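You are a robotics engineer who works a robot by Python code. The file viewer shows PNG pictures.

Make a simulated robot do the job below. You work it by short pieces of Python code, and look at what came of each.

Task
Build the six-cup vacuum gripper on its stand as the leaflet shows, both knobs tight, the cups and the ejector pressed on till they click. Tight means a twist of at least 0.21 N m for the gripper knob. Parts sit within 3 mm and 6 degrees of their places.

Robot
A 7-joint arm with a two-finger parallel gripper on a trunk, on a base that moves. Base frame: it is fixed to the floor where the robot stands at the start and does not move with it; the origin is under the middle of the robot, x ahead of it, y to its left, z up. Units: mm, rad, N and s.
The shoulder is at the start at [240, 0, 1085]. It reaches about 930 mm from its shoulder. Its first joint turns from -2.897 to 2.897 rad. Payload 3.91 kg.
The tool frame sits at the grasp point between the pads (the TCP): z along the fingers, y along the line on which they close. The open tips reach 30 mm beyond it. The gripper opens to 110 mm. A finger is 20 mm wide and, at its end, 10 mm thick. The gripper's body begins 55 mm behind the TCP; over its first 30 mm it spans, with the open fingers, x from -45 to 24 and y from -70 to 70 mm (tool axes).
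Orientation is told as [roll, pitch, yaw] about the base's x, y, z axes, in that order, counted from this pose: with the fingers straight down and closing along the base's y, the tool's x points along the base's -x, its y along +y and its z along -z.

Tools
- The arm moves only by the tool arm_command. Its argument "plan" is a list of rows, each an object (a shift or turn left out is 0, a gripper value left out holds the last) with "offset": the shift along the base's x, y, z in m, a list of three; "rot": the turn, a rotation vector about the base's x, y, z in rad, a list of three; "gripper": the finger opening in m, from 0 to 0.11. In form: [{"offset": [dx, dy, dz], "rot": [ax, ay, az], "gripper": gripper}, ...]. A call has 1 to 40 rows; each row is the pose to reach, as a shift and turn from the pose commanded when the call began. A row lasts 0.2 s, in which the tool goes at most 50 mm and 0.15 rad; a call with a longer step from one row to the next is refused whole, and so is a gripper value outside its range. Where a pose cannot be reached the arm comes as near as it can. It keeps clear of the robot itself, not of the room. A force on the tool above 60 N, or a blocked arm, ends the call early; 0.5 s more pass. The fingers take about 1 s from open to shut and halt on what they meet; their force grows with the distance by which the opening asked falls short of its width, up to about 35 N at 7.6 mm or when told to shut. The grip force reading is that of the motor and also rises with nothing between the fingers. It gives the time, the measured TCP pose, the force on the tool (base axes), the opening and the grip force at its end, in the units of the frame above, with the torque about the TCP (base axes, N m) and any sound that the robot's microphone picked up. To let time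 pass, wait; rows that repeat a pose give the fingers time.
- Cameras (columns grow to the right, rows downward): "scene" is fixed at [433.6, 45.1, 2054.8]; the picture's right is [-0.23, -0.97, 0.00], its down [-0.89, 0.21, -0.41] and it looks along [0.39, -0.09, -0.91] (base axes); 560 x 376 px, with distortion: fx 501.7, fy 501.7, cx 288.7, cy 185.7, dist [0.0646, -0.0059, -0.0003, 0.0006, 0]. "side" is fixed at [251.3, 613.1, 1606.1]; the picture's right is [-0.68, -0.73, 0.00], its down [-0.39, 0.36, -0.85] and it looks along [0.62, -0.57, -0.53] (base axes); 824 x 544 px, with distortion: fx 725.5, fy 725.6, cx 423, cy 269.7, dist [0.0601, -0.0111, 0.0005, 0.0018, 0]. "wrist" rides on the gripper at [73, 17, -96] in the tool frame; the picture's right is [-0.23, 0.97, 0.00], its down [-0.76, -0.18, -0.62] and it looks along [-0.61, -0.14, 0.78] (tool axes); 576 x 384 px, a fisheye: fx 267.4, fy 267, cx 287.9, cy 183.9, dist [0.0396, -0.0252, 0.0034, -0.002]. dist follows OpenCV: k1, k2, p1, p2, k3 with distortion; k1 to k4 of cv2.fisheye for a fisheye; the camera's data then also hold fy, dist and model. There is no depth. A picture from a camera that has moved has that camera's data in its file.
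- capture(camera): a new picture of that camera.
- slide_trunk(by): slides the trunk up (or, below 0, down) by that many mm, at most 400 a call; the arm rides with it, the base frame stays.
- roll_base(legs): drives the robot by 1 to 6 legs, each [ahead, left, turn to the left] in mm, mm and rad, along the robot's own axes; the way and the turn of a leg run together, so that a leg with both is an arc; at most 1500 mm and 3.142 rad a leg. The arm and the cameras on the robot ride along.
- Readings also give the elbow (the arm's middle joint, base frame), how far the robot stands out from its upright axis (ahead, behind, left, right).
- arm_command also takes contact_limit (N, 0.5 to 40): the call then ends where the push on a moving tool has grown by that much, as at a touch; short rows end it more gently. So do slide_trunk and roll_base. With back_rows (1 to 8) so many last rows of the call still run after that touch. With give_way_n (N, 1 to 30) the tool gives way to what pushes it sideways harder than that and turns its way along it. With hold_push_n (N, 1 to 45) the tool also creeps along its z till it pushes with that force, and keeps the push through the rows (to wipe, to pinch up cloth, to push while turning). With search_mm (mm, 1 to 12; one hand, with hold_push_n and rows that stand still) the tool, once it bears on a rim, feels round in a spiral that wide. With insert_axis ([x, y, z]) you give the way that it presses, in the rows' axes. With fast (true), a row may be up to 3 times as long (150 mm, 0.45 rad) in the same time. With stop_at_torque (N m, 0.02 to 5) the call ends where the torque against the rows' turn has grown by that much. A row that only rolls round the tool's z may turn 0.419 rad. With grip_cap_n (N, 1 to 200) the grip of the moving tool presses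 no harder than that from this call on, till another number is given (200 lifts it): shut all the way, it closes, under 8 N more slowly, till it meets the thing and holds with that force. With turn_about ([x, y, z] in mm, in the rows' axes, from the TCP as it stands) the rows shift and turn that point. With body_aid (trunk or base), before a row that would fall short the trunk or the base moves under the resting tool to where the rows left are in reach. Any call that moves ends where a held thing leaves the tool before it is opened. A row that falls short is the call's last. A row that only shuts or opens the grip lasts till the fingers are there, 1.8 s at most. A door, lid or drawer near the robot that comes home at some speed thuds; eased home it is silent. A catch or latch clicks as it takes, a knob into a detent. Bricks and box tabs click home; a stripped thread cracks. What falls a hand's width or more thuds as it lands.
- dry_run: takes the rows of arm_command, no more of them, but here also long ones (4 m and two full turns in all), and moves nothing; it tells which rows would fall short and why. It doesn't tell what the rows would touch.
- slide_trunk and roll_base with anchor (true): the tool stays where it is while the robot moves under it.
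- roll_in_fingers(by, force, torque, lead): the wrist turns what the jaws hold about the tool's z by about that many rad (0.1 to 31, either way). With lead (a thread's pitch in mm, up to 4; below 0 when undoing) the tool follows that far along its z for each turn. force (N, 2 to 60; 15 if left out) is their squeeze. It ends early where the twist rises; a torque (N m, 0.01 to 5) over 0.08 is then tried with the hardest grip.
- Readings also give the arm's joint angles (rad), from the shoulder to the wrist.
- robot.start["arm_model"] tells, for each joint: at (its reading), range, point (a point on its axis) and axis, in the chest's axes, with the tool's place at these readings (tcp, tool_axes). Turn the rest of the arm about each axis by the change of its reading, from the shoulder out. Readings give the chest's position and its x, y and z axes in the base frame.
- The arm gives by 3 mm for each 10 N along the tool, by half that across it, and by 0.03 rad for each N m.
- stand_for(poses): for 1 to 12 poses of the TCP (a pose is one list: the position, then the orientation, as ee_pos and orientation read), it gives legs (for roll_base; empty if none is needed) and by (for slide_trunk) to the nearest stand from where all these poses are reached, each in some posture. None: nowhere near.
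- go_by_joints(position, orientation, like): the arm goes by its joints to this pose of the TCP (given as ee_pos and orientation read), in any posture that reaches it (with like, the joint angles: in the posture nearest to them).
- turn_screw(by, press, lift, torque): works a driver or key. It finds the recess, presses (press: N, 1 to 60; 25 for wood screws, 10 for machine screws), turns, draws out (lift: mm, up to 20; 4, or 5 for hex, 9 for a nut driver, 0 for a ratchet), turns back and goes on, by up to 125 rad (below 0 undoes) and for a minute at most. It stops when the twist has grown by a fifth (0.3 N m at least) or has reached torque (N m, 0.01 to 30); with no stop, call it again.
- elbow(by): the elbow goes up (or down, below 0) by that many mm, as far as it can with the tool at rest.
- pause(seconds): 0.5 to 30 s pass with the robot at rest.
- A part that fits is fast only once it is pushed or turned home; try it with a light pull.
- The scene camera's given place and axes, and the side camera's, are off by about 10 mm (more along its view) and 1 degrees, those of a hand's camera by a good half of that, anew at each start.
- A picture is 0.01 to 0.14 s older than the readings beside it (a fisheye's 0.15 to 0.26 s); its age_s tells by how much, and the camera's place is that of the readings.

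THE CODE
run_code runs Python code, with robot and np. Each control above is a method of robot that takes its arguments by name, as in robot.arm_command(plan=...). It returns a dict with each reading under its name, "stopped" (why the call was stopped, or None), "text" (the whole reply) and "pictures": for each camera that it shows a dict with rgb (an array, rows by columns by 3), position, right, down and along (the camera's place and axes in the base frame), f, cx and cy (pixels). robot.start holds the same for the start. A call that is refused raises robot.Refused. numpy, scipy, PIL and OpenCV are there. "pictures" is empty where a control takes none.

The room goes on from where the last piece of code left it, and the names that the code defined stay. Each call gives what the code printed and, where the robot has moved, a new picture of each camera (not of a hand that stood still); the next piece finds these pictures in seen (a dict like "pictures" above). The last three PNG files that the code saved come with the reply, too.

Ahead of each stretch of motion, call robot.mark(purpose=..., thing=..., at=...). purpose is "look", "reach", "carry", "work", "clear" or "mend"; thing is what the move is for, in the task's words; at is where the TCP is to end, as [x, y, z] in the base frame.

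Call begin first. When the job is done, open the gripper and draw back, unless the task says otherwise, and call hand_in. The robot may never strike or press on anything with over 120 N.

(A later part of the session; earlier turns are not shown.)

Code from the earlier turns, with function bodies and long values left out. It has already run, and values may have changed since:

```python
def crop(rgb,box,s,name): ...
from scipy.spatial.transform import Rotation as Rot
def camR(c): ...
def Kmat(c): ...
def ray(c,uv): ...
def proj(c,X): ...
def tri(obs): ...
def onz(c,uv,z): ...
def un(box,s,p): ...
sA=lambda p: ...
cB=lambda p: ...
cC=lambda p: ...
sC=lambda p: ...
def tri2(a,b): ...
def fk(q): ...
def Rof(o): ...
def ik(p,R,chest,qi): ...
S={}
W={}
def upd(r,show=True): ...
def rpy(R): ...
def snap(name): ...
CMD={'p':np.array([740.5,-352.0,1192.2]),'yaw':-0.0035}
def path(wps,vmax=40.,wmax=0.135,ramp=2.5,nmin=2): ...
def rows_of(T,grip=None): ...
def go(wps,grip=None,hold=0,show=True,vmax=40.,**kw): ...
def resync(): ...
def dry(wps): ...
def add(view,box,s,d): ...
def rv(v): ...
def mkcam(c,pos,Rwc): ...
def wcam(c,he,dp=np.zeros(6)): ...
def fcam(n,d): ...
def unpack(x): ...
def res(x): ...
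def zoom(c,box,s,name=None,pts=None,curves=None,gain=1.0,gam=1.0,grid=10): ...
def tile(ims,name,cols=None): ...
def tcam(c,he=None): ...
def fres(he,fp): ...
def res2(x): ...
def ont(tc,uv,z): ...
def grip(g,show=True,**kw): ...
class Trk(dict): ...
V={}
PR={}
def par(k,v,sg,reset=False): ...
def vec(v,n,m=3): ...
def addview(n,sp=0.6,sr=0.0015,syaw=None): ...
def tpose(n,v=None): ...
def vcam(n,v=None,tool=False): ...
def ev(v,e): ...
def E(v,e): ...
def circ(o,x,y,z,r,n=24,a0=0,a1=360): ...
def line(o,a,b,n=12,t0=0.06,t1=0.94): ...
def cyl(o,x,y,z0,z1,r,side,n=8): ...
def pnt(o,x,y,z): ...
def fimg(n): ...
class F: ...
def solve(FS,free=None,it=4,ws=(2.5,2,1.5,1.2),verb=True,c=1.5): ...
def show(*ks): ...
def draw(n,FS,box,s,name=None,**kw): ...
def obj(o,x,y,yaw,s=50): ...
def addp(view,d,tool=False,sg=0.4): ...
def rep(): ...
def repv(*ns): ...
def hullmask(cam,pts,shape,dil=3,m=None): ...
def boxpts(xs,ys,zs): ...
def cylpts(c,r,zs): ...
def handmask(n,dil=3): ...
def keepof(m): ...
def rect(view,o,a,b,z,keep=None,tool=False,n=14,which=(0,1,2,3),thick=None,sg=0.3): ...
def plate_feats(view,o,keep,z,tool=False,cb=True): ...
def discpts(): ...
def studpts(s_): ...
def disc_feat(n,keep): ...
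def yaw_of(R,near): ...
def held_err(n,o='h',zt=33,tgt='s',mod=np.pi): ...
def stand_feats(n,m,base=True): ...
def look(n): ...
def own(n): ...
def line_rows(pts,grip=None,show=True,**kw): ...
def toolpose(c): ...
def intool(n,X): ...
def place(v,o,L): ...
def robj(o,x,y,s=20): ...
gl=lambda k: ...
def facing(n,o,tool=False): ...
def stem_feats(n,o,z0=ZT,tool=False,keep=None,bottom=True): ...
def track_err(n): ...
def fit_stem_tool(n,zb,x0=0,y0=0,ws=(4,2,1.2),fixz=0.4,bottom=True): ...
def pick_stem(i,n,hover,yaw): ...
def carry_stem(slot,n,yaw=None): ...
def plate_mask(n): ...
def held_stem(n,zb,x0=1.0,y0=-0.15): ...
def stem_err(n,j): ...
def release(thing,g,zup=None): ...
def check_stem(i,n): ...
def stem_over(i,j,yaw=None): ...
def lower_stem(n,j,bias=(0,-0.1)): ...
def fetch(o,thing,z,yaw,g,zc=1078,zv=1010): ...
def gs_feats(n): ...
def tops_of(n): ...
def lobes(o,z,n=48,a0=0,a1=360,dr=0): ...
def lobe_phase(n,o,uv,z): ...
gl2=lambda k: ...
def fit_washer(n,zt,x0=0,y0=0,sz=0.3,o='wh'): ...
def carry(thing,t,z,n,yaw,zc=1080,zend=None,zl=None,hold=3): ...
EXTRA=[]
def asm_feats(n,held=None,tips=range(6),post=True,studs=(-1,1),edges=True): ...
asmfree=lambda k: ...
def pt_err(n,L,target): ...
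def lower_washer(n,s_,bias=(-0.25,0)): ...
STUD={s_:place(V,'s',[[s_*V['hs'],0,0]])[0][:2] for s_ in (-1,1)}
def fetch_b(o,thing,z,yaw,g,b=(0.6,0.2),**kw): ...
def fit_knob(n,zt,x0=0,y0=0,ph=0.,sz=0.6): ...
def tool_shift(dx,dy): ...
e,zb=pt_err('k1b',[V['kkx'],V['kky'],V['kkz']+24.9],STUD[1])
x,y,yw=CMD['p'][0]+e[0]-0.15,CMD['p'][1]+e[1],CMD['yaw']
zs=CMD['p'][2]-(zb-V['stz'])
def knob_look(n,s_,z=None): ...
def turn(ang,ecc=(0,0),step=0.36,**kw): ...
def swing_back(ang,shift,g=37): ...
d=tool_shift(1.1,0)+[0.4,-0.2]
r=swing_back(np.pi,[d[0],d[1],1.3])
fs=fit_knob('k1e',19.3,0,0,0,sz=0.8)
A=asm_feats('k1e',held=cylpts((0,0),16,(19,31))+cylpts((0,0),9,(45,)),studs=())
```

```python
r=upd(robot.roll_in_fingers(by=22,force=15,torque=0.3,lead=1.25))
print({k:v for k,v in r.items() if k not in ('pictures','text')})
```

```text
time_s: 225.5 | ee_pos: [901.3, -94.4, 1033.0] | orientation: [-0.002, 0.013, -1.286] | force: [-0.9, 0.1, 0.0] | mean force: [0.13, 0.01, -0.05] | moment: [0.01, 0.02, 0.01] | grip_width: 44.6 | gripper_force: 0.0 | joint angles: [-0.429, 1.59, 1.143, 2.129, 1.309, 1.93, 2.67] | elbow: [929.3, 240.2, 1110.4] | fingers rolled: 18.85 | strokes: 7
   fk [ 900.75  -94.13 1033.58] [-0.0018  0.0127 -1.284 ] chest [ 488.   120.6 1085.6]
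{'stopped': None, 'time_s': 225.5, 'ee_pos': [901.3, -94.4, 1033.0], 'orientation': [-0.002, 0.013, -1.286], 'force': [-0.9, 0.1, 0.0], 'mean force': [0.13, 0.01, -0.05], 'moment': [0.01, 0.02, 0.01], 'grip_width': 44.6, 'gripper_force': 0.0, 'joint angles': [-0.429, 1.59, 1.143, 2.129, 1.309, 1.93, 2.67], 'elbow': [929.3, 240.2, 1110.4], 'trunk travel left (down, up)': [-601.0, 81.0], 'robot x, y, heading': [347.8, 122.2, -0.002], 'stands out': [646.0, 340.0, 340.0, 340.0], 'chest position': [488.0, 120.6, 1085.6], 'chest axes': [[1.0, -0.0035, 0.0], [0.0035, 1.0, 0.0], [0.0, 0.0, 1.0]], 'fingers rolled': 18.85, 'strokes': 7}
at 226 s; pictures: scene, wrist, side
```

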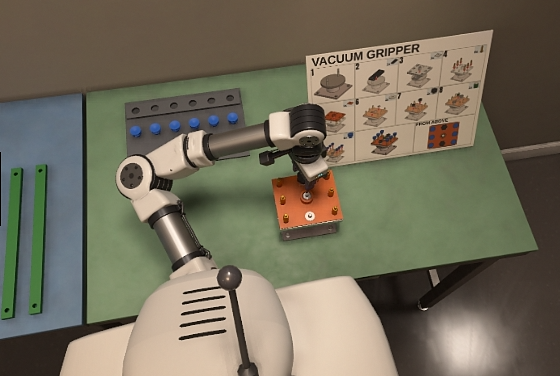

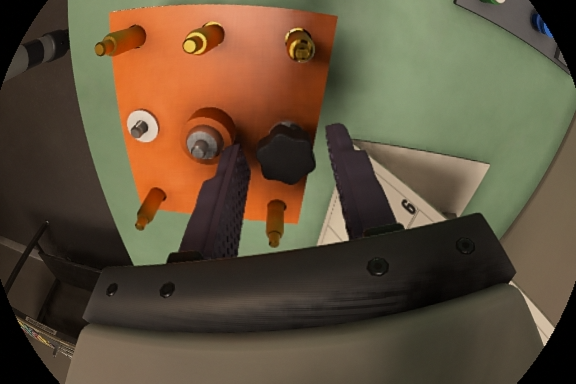

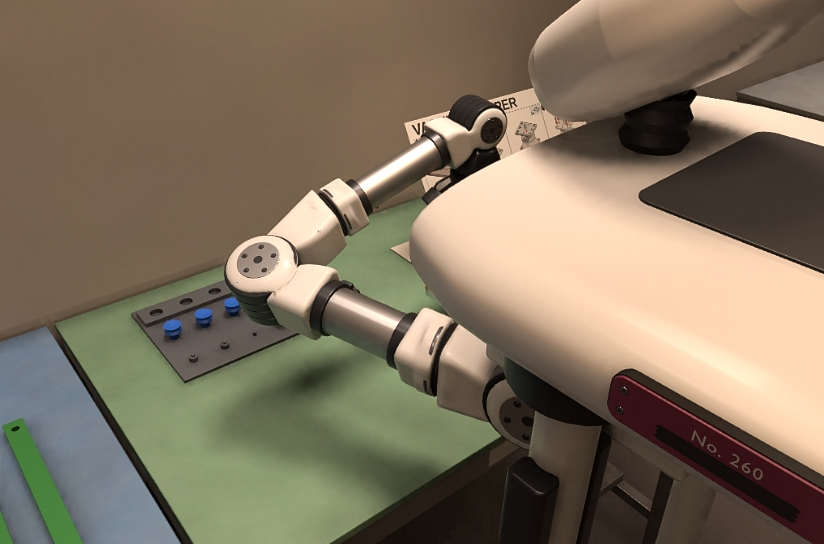

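```python
print(r['text'])
CMD['yaw']=-1.285; resync(); CMD['p']=toolpose(snap('tmp'))[0]
look('k1f'); fs=fit_knob('k1f',17,0,0,0,sz=3)
A=asm_feats('k1f',held=cylpts((0,0),16,(17,29))+cylpts((0,0),9,(43,)),studs=(-1,)); solve(A,free=own('k1f'),ws=(4,2,1.2),verb=False); repv('k1f')
p,R=tpose('k1f'); print('knob top',p+R@[V['kkx'],V['kky'],V['kkz']],STUD[1],'tcp',p,rpy(R))
robj('K1',*STUD[1],0.3); par('K1z',1017,3,True); par('K1ph',-1.285+np.pi,0.2,True)
fk1=[F('k1f',lobes('K1','K1z',60),'k',thr=0.012,keep=keepof(handmask('k1f',0)))]; solve(fk1,free=lambda k:k.startswith('K1'),ws=(3,2,1.2)); show('K1x','K1y','K1z','K1ph')
draw('k1f',fk1+A,(110,0,420,250),3.8,'a.png',gam=0.7)
tile([zoom(W[n],(250,105,325,195),6,gam=0.55) for n in ('k1d','k1e','k1f')],'b.png')
```

```text
time_s: 225.5
ee_pos: [901.3, -94.4, 1033.0]
orientation: [-0.002, 0.013, -1.286]
force: [-0.9, 0.1, 0.0]
mean force: [0.13, 0.01, -0.05]
moment: [0.01, 0.02, 0.01]
grip_width: 44.6
gripper_force: 0.0
joint angles: [-0.429, 1.59, 1.143, 2.129, 1.309, 1.93, 2.67]
elbow: [929.3, 240.2, 1110.4]
trunk travel left (down, up): [-601.0, 81.0]
robot x, y, heading: [347.8, 122.2, -0.002]
stands out: [646.0, 340.0, 340.0, 340.0]
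chest position: [488.0, 120.6, 1085.6]
chest axes: [[1.0, -0.0035, 0.0], [0.0035, 1.0, 0.0], [0.0, 0.0, 1.0]]
fingers rolled: 18.85
strokes: 7
knob in tool [-0.229  0.024 18.258  0.009] n 55 med 0.23
k1f [-1.04  0.76  0.46] [ 0.0012 -0.0009  0.002 ]
knob top [ 900.2709  -93.4058 1015.699 ] [900.3336 -94.0625] tcp [ 900.2636  -93.4205 1033.9587] [-0.0007  0.0132 -1.2828]
n 56 median |res| px 0.238
K1x=900.24(0.04)  K1y=-93.96(0.13)  K1z=1014.84(0.21)  K1ph=1.8546(0.0056)
at 226 s; pictures: a.png, b.png
```

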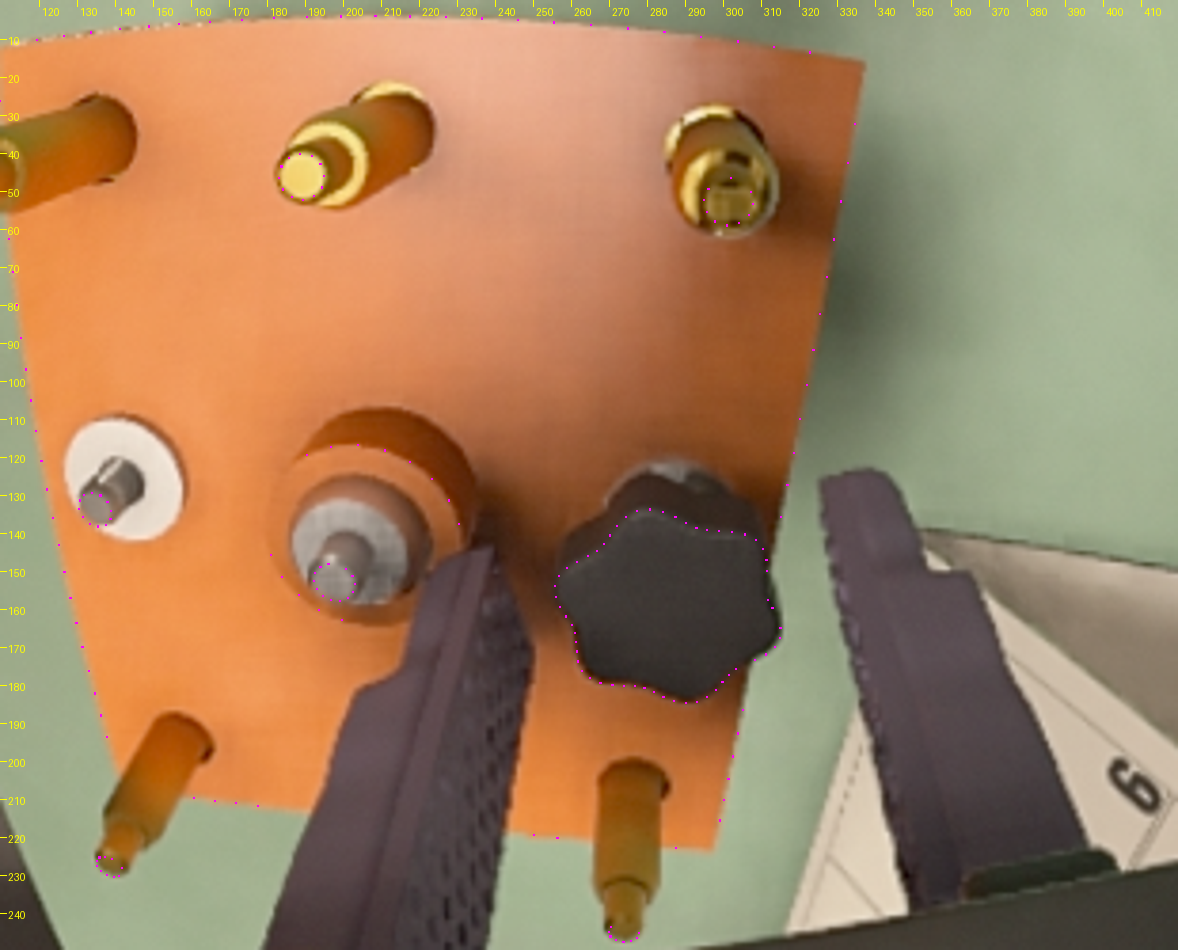

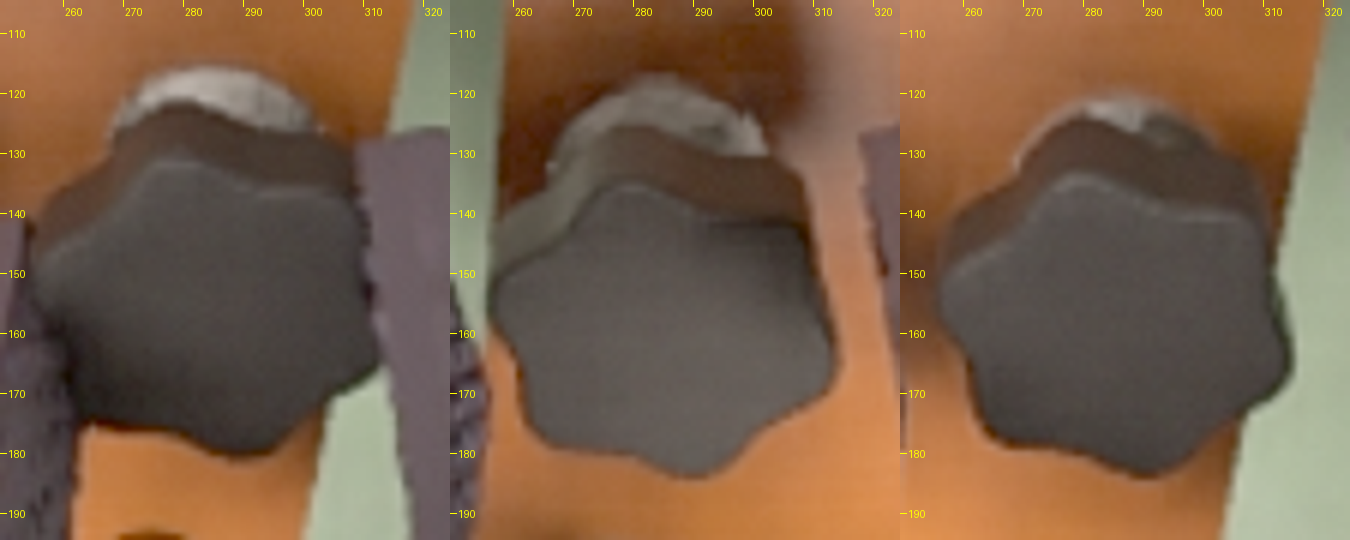

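```python
def swing_level(ang,shift,g=37):
    """swing the open hand back about the vertical, setting it upright on the way"""
    Rn=S['fkR']; y=rpy(Rn)[2]; tilt=0.5*(rpy(Rn)[:2]+S['orientation'][:2]); Rn=Rof([tilt[0],tilt[1],y]); C=Rof([0.002,0.001,y])@Rn.T
    off=[float(s_/1000) for s_ in shift]
    n=int(np.ceil(abs(ang)/0.38))+1; v=np.minimum(1,np.minimum((np.arange(n)+.5)/1.5,(n-np.arange(n)-.5)/1.5)); a=np.r_[0,np.cumsum(v)/v.sum()*ang]
    rows=[{'offset':off,'rot':[float(u) for u in Rot.from_matrix(rv([0,0,t])@C).as_rotvec()],'gripper':g/1000} for t in a]
    rows+=[rows[-1]]*2
    r=upd(robot.arm_command(plan=rows)); CMD['p']+=np.array(shift); CMD['yaw']+=ang; return r
r=swing_level(3.13,[0,0,2.2])
look('k1g'); fs=fit_knob('k1g',20.4,0,0,0,sz=0.5)
if abs(V['kkx'])<1.5 and abs(V['kky'])<1.2:
    grip(0,show=False); print(S['grip_width'],S['force'],S['moment'])
    r=upd(robot.roll_in_fingers(by=6.28,force=15,torque=0.3,lead=1.5))
```

```text
time_s: 228.2 | ee_pos: [901.1, -93.8, 1037.1] | orientation: [0.003, -0.002, 1.849] | force: [-0.3, 0.7, -0.1] | mean force: [0.02, 0.22, 0.25] | moment: [0.01, 0.02, 0.0] | grip_width: 37.1 | gripper_force: 0.0 | joint angles: [-0.555, 1.913, 1.307, 2.131, 1.138, 1.6, -0.339] | elbow: [893.6, 264.2, 1213.6] | joints allow a turn about the tool's z of: [3.491, -2.793]
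   fk [ 901.22  -93.45 1035.61] [ 0.0047 -0.001   1.8484] chest [ 488.1  120.6 1085.7]
knob in tool [ 0.438  0.009 20.422 -0.016] n 57 med 0.13
27.9 [ 0.2  0.3 -0.4] [-0.02  0.03  0.01]
time_s: 242.3 | ee_pos: [900.9, -93.9, 1036.9] | orientation: [0.002, 0.0, 0.199] | force: [-0.4, -0.2, 0.2] | mean force: [0.04, 0.1, -0.05] | moment: [-0.03, -0.02, 0.0] | grip_width: 44.2 | gripper_force: 0.0 | joint angles: [-0.48, 1.695, 1.196, 2.133, 1.257, 1.815, 1.223] | elbow: [920.6, 255.4, 1144.3] | fingers rolled: 1.484 | strokes: 3 | stopped: the twist at the wrist rose to the torque asked for
   fk [ 901.    -93.55 1035.61] [0.0008 0.0008 0.1994] chest [ 488.   120.6 1085.7]
at 242 s; pictures: scene, wrist, side
```

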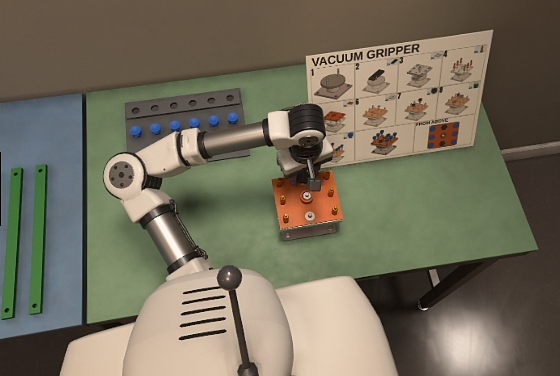

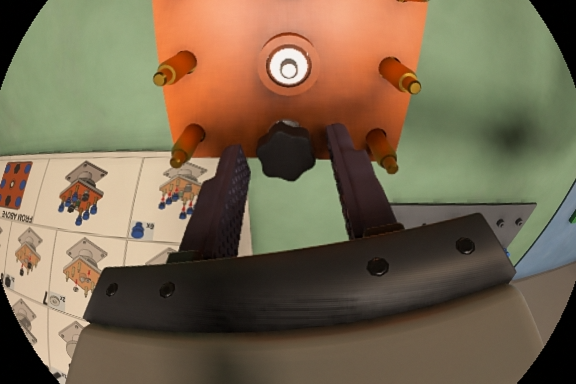

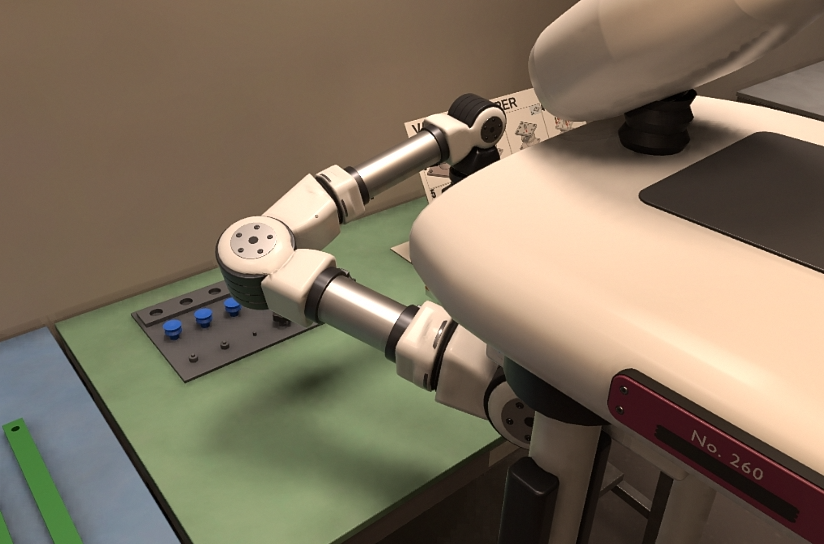

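```python
look('k1h'); CMD['yaw']=0.1985; CMD['p']=tpose('k1h')[0]+[-0.3,0,0.3]; print(CMD)
A=asm_feats('k1h',held=cylpts((0,0),16,(20,32))+cylpts((0,0),9,(46,)),studs=()); solve(A,free=own('k1h'),ws=(4,2,1.2),verb=False); repv('k1h')
fs=fit_knob('k1h',21,0,0,0,sz=2); p,R=tpose('k1h'); print('knob top',p+R@[V['kkx'],V['kky'],V['kkz']])
EXTRA.append((STUD[1],16.5,1000,1016))
YK2=V['k2ph']+np.pi/6-np.pi/2+4*np.pi/3; print(YK2)
fetch_b('k2','knob',951.5,YK2,38,b=(-0.7,-0.3),zv=1005)
upd(robot.pause(seconds=0.5),False)
look('k2a'); t=intool('k2a',[V['k2x'],V['k2y'],V['kz']]); print(t,S['force'],S['orientation'])
fs=fit_knob('k2a',t[2],t[0],t[1]); draw('k2a',fs,(225,105,345,205),6,'a.png',gam=0.6)
```

```text
{'p': array([ 901.0263,  -93.9375, 1036.4831]), 'yaw': 0.1985}
k1h [-1.13 -0.09 -0.36] [0.0007 0.     0.0002]
knob in tool [-0.557 -0.235 21.654 -0.02 ] n 60 med 0.2
knob top [ 900.7676  -94.1112 1014.169 ]
2.5481862312350705
[ 0.213  -1.9477 21.2427] [-0.2 -0.3  0.4] [ 0.    -0.001  2.554]
knob in tool [-0.312 -2.129 22.779  0.011] n 60 med 0.22
at 248 s; pictures: scene, wrist, side, a.png
```

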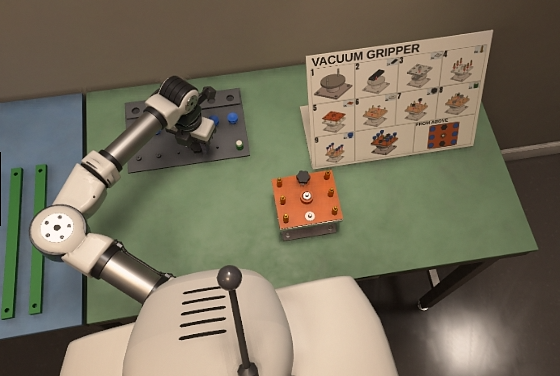

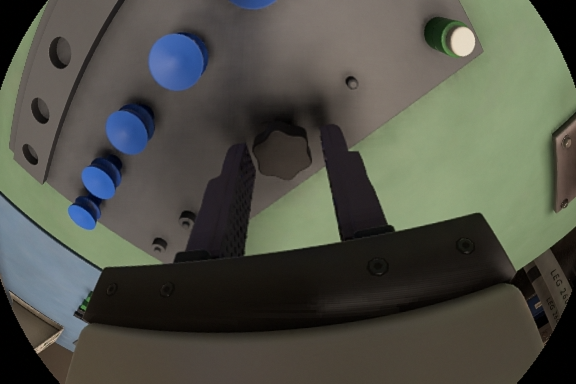

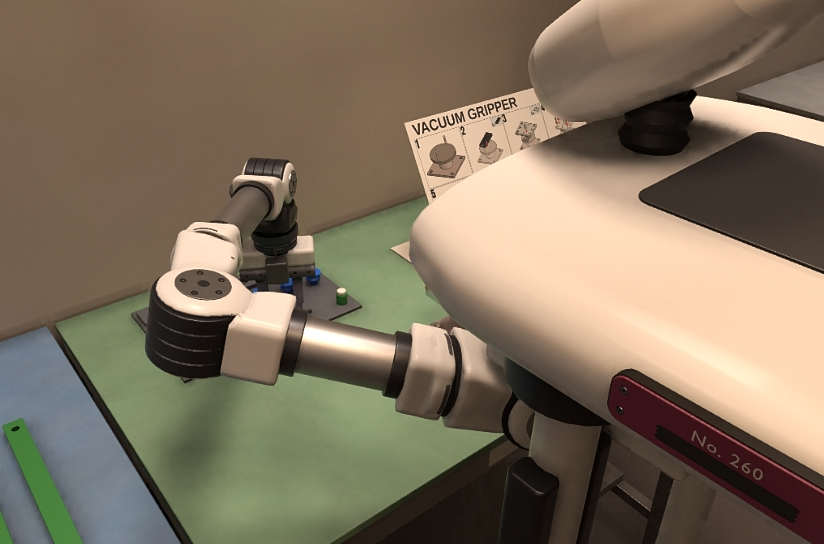

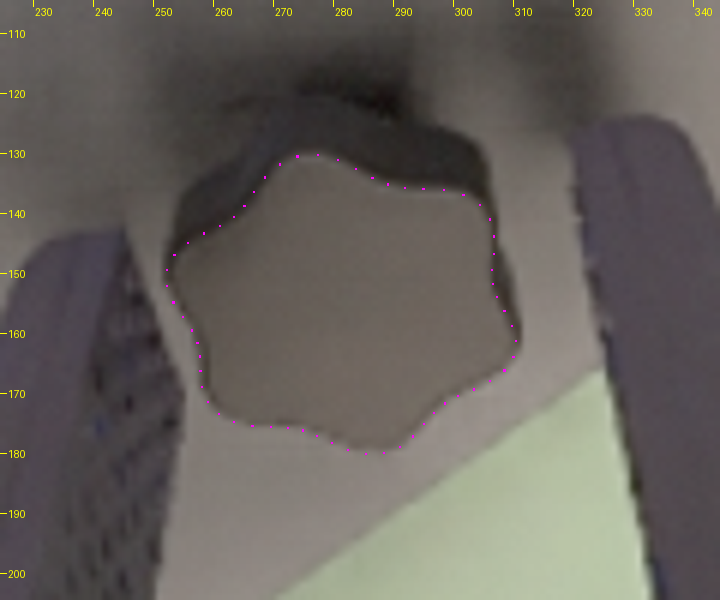

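```python
d=tool_shift(0.3,-1.95); x,y,z=CMD['p'][0]+d[0],CMD['p'][1]+d[1],CMD['p'][2]
line_rows([(x,y,z,YK2)]*2,show=False); grip(0)
YS=3.6
if 24<S['grip_width']<29.5:
    carry('knob',STUD[-1]+[0,-0.5],1056,'k2b',YS,zc=1092,zend=1043,hold=4)
    fs=fit_knob('k2b',21.8,0,-0.2,sz=0.3)
    for i in range(3): PR['k2bp%d'%i]=(0,1.0)
    A4=asm_feats('k2b',held=cylpts((0,0),16,(21,33))+cylpts((0,0),9,(47,)),studs=()); solve(A4,free=own('k2b'),ws=(4,2,1.2)); repv('k2b')
    print(pt_err('k2b',[V['kkx'],V['kky'],V['kkz']+24.6],STUD[-1]),track_err('k2b'),rpy(tpose('k2b')[1]))
    draw('k2b',A4+fs,(100,0,476,240),3.8,'b.png',gam=0.7)
```

```text
time_s: 249.2 | ee_pos: [1083.1, 138.5, 951.9] | orientation: [0.0, -0.001, 2.554] | force: [1.0, -0.9, 0.9] | mean force: [0.1, 0.07, 0.26] | moment: [0.02, 0.0, 0.02] | grip_width: 28.0 | gripper_force: 35.2 | joint angles: [-0.958, 1.822, 1.59, 1.81, 1.33, 1.494, -0.258] | elbow: [820.0, 382.9, 1176.0] | joints allow a turn about the tool's z of: [3.142, -2.793]
   fk [1082.85  138.55  950.08] [ 0.0006 -0.0003  2.5556] chest [ 488.   120.6 1085.5]
time_s: 253.1 | ee_pos: [809.4, -88.9, 1055.3] | orientation: [0.002, 0.001, -2.681] | force: [-0.7, -0.7, -0.1] | mean force: [0.19, 0.23, -0.61] | moment: [0.01, -0.01, -0.03] | grip_width: 28.0 | gripper_force: 34.5 | joint angles: [-0.536, 1.915, 1.14, 2.323, 1.028, 1.627, -2.346] | elbow: [891.4, 259.6, 1219.7] | joints allow a turn about the tool's z of: [5.411, -0.698]
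   fk [ 810.7   -88.36 1054.72] [-0.0003 -0.0007 -2.6781] chest [ 488.   120.6 1085.8]
knob in tool [ 0.925  0.011 21.355  0.004] n 37 med 0.15
n 120 median |res| px 0.122
k2b [-0.07 -0.06  0.58] [ 0.0005 -0.0001 -0.0003]
(array([-0.7346,  0.5205]), np.float64(1009.6199254953037)) [-0.0922 -0.4278 -0.4253] [-0.0002 -0.0001 -2.6794]
at 253 s; pictures: scene, wrist, side, b.png
```

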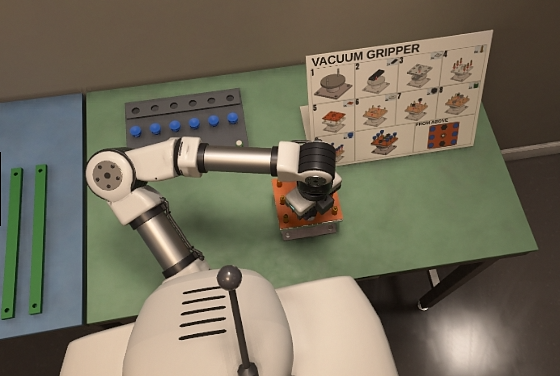

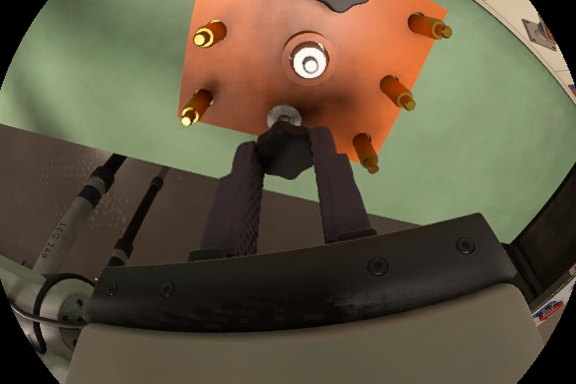

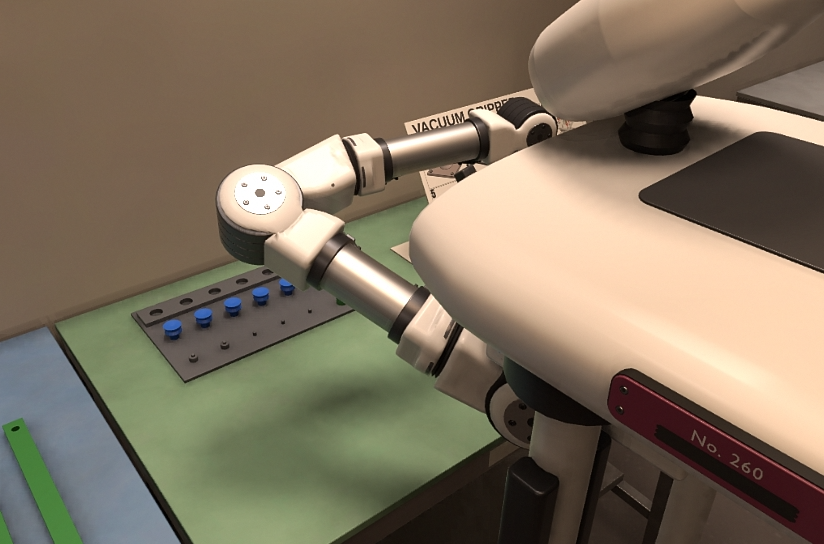

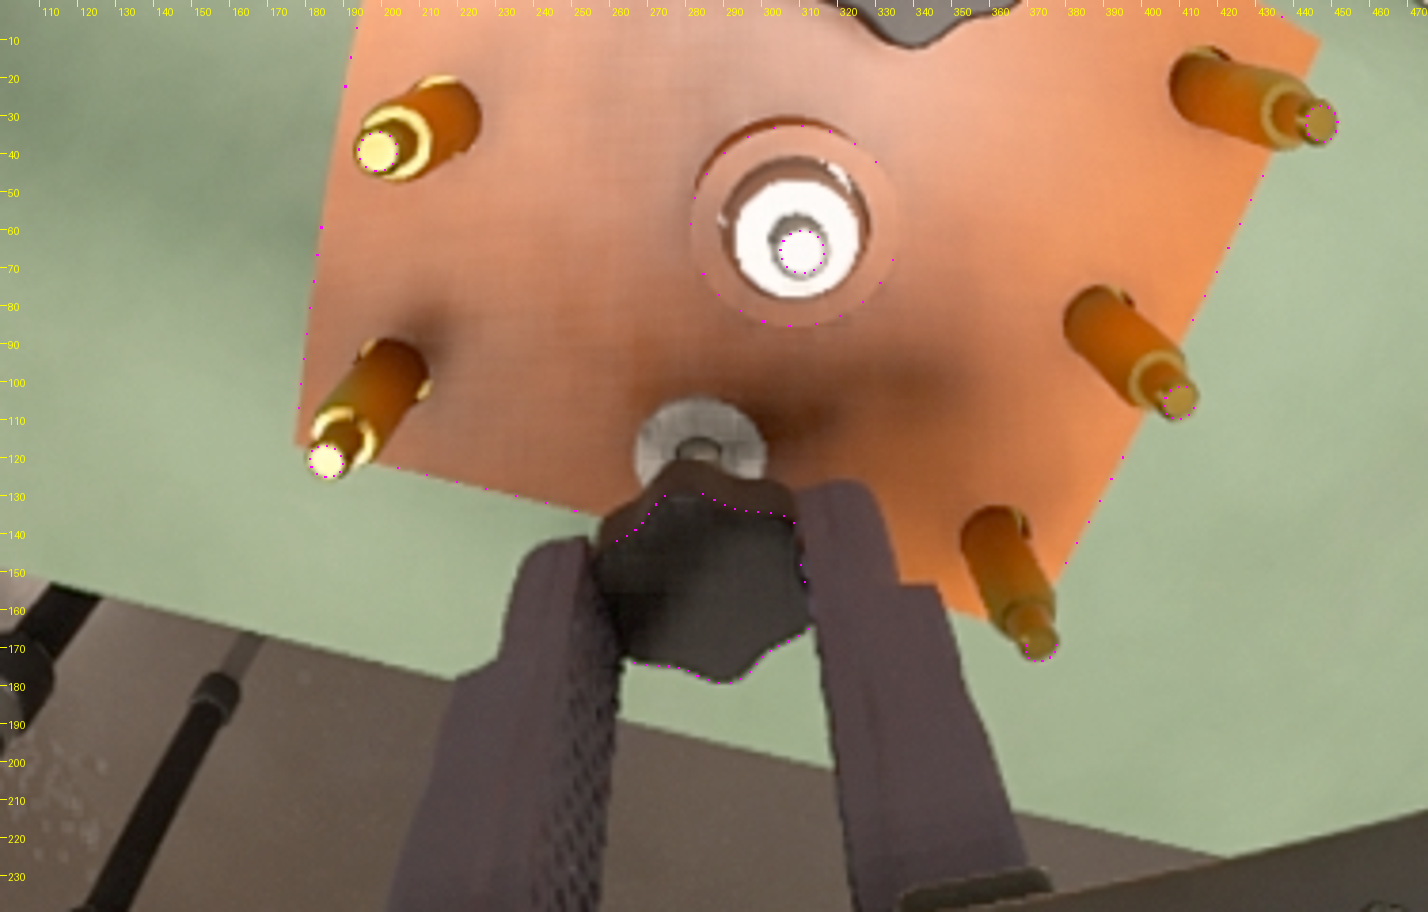

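```python
e,zb=pt_err('k2b',[V['kkx'],V['kky'],V['kkz']+24.6],STUD[-1]); x,y,yw=CMD['p'][0]+e[0]-0.05,CMD['p'][1]+e[1]-0.1,CMD['yaw']; zs=CMD['p'][2]-(zb-V['stz']); print(zs)
r=line_rows([(x,y,z,yw) for z in (zs+7,zs+4,zs+2,zs+0.5,zs-1,zs-2.5,zs-3.7,zs-4.5,zs-4.5,zs-4.5,zs-4.5)],contact_limit=4)
if r['stopped']: CMD['p'][:2]=x,y; CMD['yaw']=yw
knob_look('k2c',-1)
```

```text
1046.6797802978408
time_s: 255.5 | ee_pos: [811.1, -88.2, 1041.2] | orientation: [0.0, 0.001, -2.681] | force: [2.8, 0.6, -0.9] | mean force: [1.04, 0.36, -0.56] | moment: [0.01, -0.02, 0.02] | grip_width: 28.0 | gripper_force: 34.9 | joint angles: [-0.532, 1.895, 1.169, 2.347, 1.063, 1.611, -2.358] | elbow: [897.5, 258.8, 1217.8] | joints allow a turn about the tool's z of: [5.411, -0.698]
   fk [ 810.58  -88.56 1043.24] [ 0.0017  0.     -2.6796] chest [ 488.6  120.4 1088.4]
knob in tool [ 1.087 -0.018 21.254  0.009] n 40 med 0.17
k2c [-0.38  0.59 -0.35] [ 0.0013 -0.0004  0.0005]
knob err, bottom z (array([-0.6906, -0.4501]), np.float64(995.6917377337239)) track [ 0.46  0.   -0.34] [ 0.      0.0013 -2.6798]
at 256 s; pictures: scene, wrist, side, a.png
```

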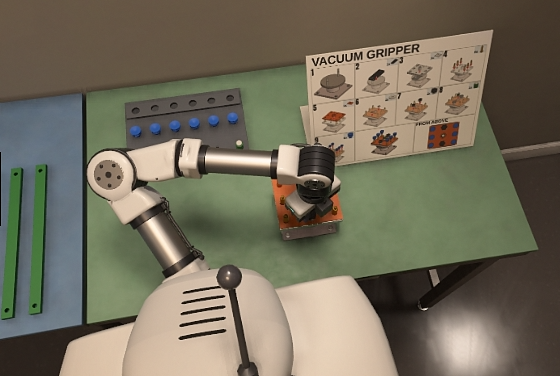

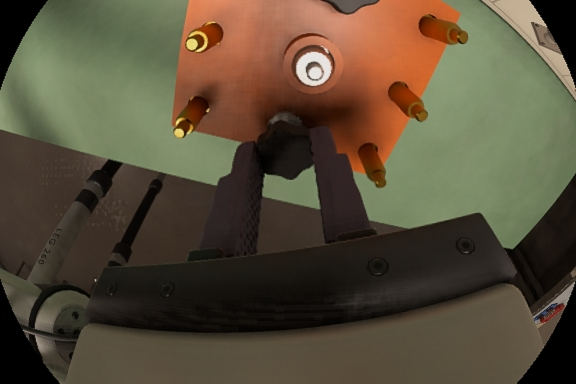

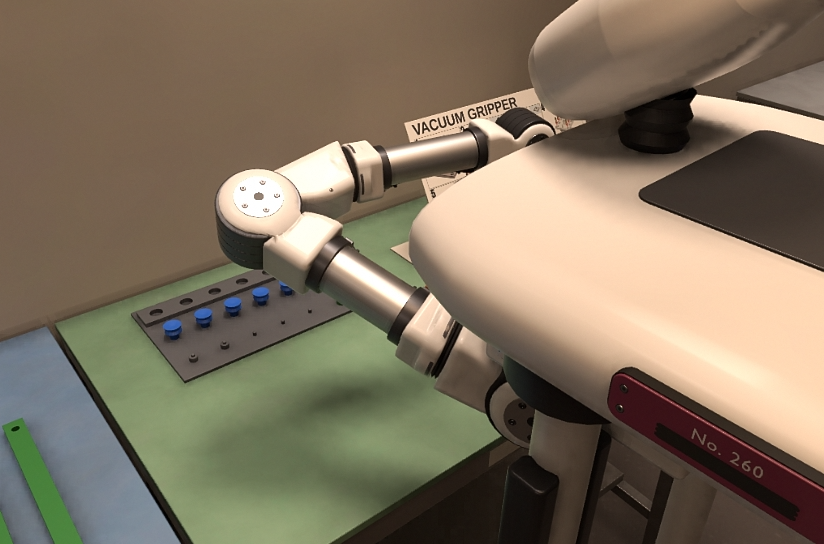

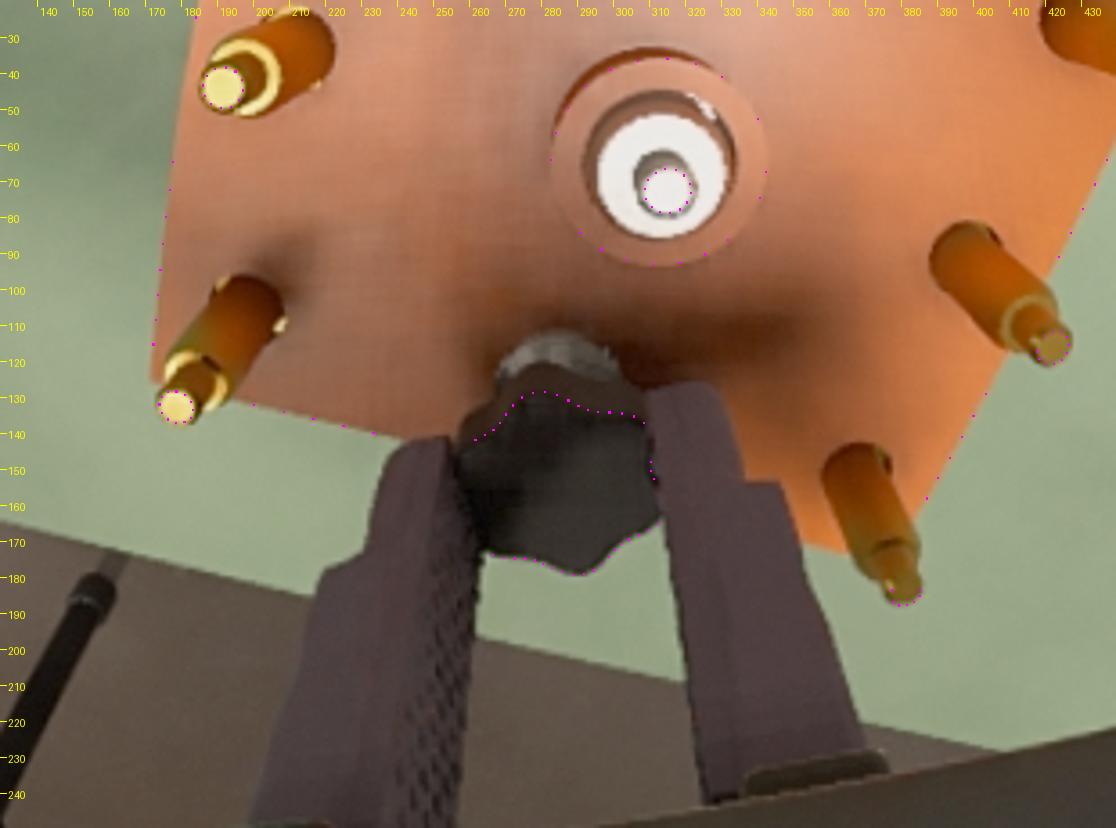

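```python
robot.mark(purpose='work',thing='knob',at=[810.5,-87.9,1037])
r=turn(-4.189,(0.6,0),hold_push_n=4,stop_at_torque=0.15)
knob_look('k2d',-1)
```

```text
time_s: 258.7 | ee_pos: [811.7, -88.3, 1040.5] | orientation: [-0.001, -0.002, -0.577] | force: [6.2, -2.5, 3.1] | mean force: [5.85, -2.39, 3.34] | moment: [0.04, -0.07, 0.03] | grip_width: 28.0 | gripper_force: 34.9 | joint angles: [-0.319, 1.484, 1.002, 2.347, 1.215, 2.032, 1.63] | elbow: [937.9, 200.8, 1076.2] | joints allow a turn about the tool's z of: [1.222, -4.887]
   fk [ 812.1   -88.13 1041.88] [ 0.0016 -0.0017 -0.5784] chest [ 488.7  120.3 1088.4]
knob in tool [ 1.01  -0.038 21.309  0.014] n 36 med 0.13
k2d [-0.9   0.54 -0.67] [0.0005 0.0006 0.002 ]
knob err, bottom z (array([ 0.2052, -0.6738]), np.float64(994.3790010990598)) track [0.34 0.31 0.09] [ 0.0007 -0.0013 -0.576 ]
at 259 s; pictures: scene, wrist, side, a.png
```

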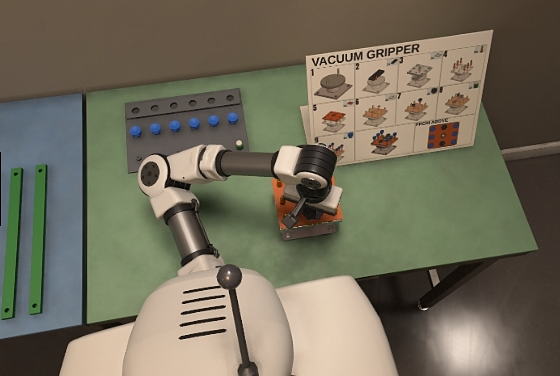

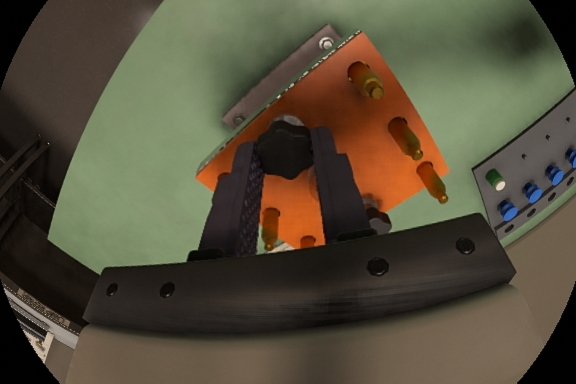

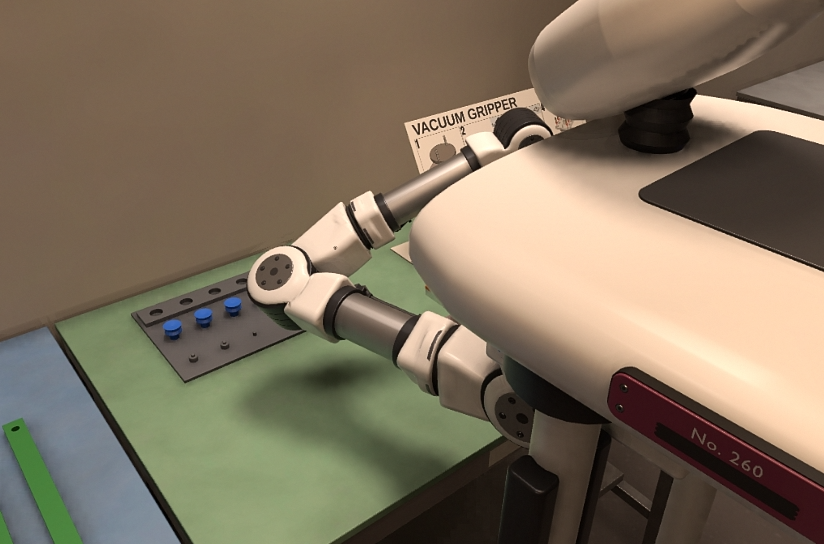

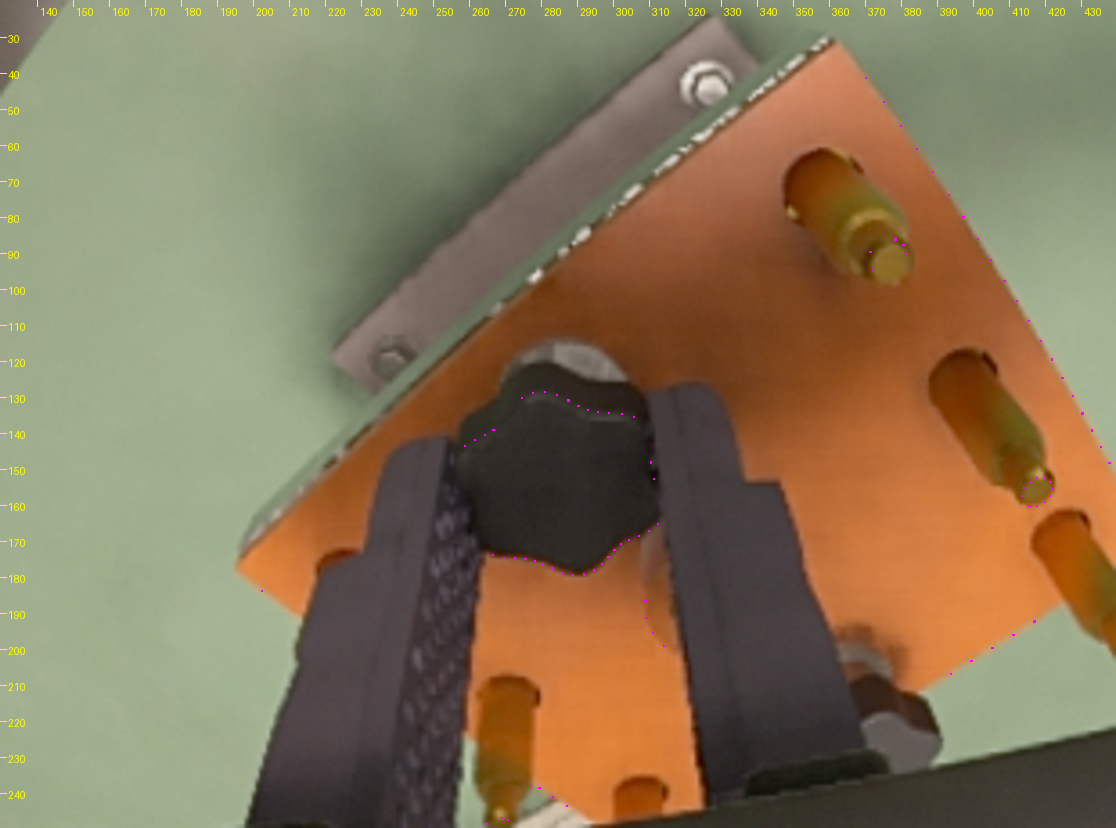

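```python
CMD['p'][2]=1041.2-1.0
r=swing_back(np.pi,[0.0,0.2,1.0])
look('k2e'); fs=fit_knob('k2e',21.5,0,0,0,sz=0.4)
if abs(V['kkx'])<1.3 and abs(V['kky'])<1.0:
    r=upd(robot.roll_in_fingers(by=25,force=15,torque=0.3,lead=1.5))
```

```text
time_s: 262.9 | ee_pos: [810.5, -88.2, 1039.9] | orientation: [-0.001, 0.002, 2.559] | force: [-0.1, -0.6, -0.1] | mean force: [-0.05, 0.14, -0.23] | moment: [0.01, 0.02, -0.02] | grip_width: 36.7 | gripper_force: 0.0 | joint angles: [-0.548, 1.922, 1.18, 2.349, 1.052, 1.583, -1.297] | elbow: [890.1, 265.3, 1225.1] | joints allow a turn about the tool's z of: [4.363, -1.745]
   fk [ 811.87  -87.27 1040.63] [0.0008 0.0008 2.5601] chest [ 489.5  120.7 1086.8]
knob in tool [ 0.088 -0.039 20.4    0.014] n 55 med 0.14
time_s: 324.1 | ee_pos: [811.2, -86.6, 1035.4] | orientation: [-0.006, 0.013, -1.469] | force: [-0.5, 0.1, -0.9] | mean force: [-0.29, 0.01, -0.39] | moment: [0.01, 0.0, 0.02] | grip_width: 44.2 | gripper_force: 0.1 | joint angles: [-0.333, 1.489, 1.037, 2.351, 1.222, 2.009, 2.531] | elbow: [940.3, 210.0, 1079.9] | fingers rolled: 19.722 | strokes: 7
   fk [ 811.6   -88.81 1034.76] [-0.0062  0.0129 -1.4686] chest [ 488.3  119.7 1090.2]
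at 324 s; pictures: scene, wrist, side
```

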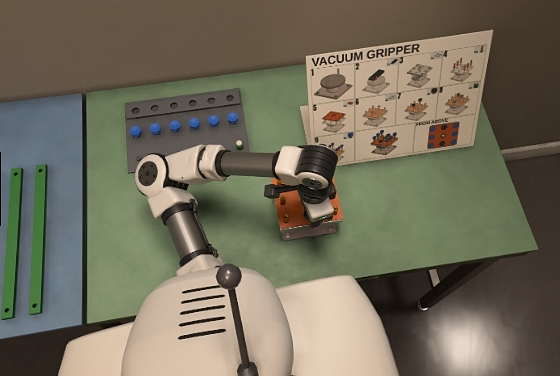

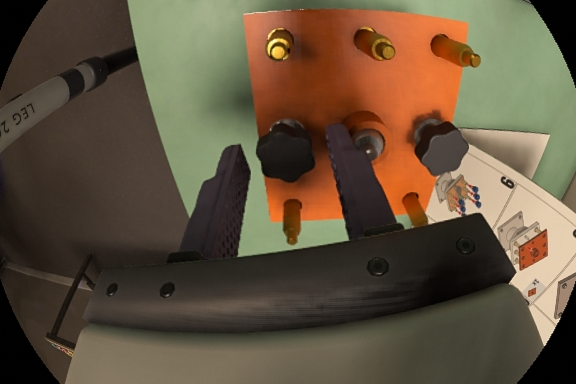

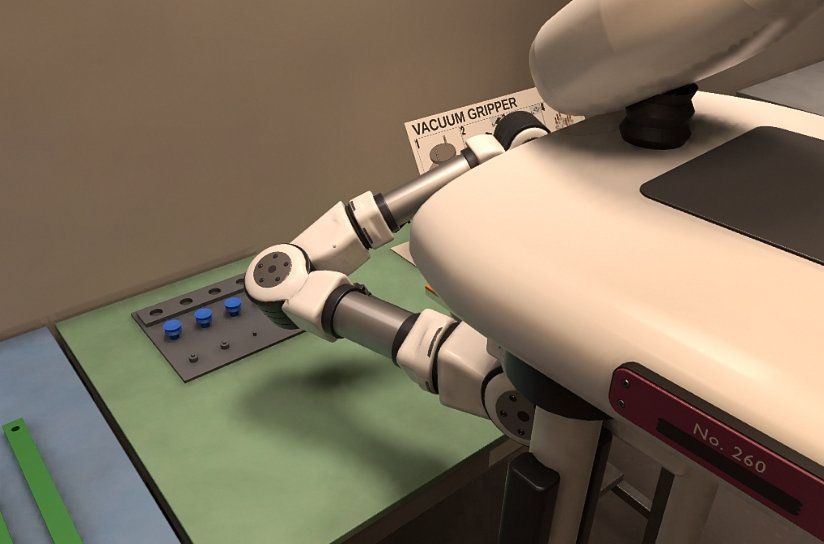

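```python
look('k2f'); CMD['yaw']=-1.469; CMD['p']=tpose('k2f')[0].copy()
fs=fit_knob('k2f',20,0,0,0,sz=1.0); p,R=tpose('k2f'); print(p,p+R@[V['kkx'],V['kky'],V['kkz']])
d=tool_shift(V['kkx']+0.4,V['kky'])*0.7
r=swing_level(np.pi,[d[0],d[1],1.2])
look('k2g'); fs=fit_knob('k2g',21.3,0,0,0,sz=0.5)
if abs(V['kkx'])<1.5 and abs(V['kky'])<1.2:
    r=upd(robot.roll_in_fingers(by=6.28,force=15,torque=0.3,lead=1.5))
```

```text
knob in tool [ 0.214  0.055 19.634  0.019] n 58 med 0.19
[ 811.4267  -87.7564 1035.1886] [ 811.3068  -87.3054 1015.5594]
time_s: 326.8 | ee_pos: [811.7, -87.9, 1036.5] | orientation: [0.002, -0.002, 1.68] | force: [0.1, 0.4, 0.0] | mean force: [-0.13, -0.07, -0.21] | moment: [-0.01, 0.0, 0.01] | grip_width: 37.3 | gripper_force: 0.1 | joint angles: [-0.532, 1.885, 1.197, 2.358, 1.086, 1.597, -0.433] | elbow: [896.5, 260.7, 1219.0] | joints allow a turn about the tool's z of: [3.491, -2.618]
   fk [ 810.69  -88.26 1037.95] [ 0.0015 -0.0008  1.6785] chest [ 487.5  120.3 1093.5]
knob in tool [-0.177  0.522 20.691  0.022] n 51 med 0.17
time_s: 340.4 | ee_pos: [812.0, -87.5, 1036.2] | orientation: [0.002, -0.005, -0.126] | force: [0.1, 0.5, 0.7] | mean force: [0.13, 0.08, 0.03] | moment: [0.01, -0.01, 0.0] | grip_width: 44.3 | gripper_force: 0.1 | joint angles: [-0.398, 1.593, 1.086, 2.361, 1.201, 1.89, 1.234] | elbow: [929.0, 230.8, 1116.9] | fingers rolled: 1.484 | strokes: 3 | stopped: the twist at the wrist rose to the torque asked for
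   fk [ 811.25  -87.9  1037.5 ] [ 0.0005 -0.004  -0.1239] chest [ 487.6  120.3 1093.4]
at 340 s; pictures: scene, wrist, side
```

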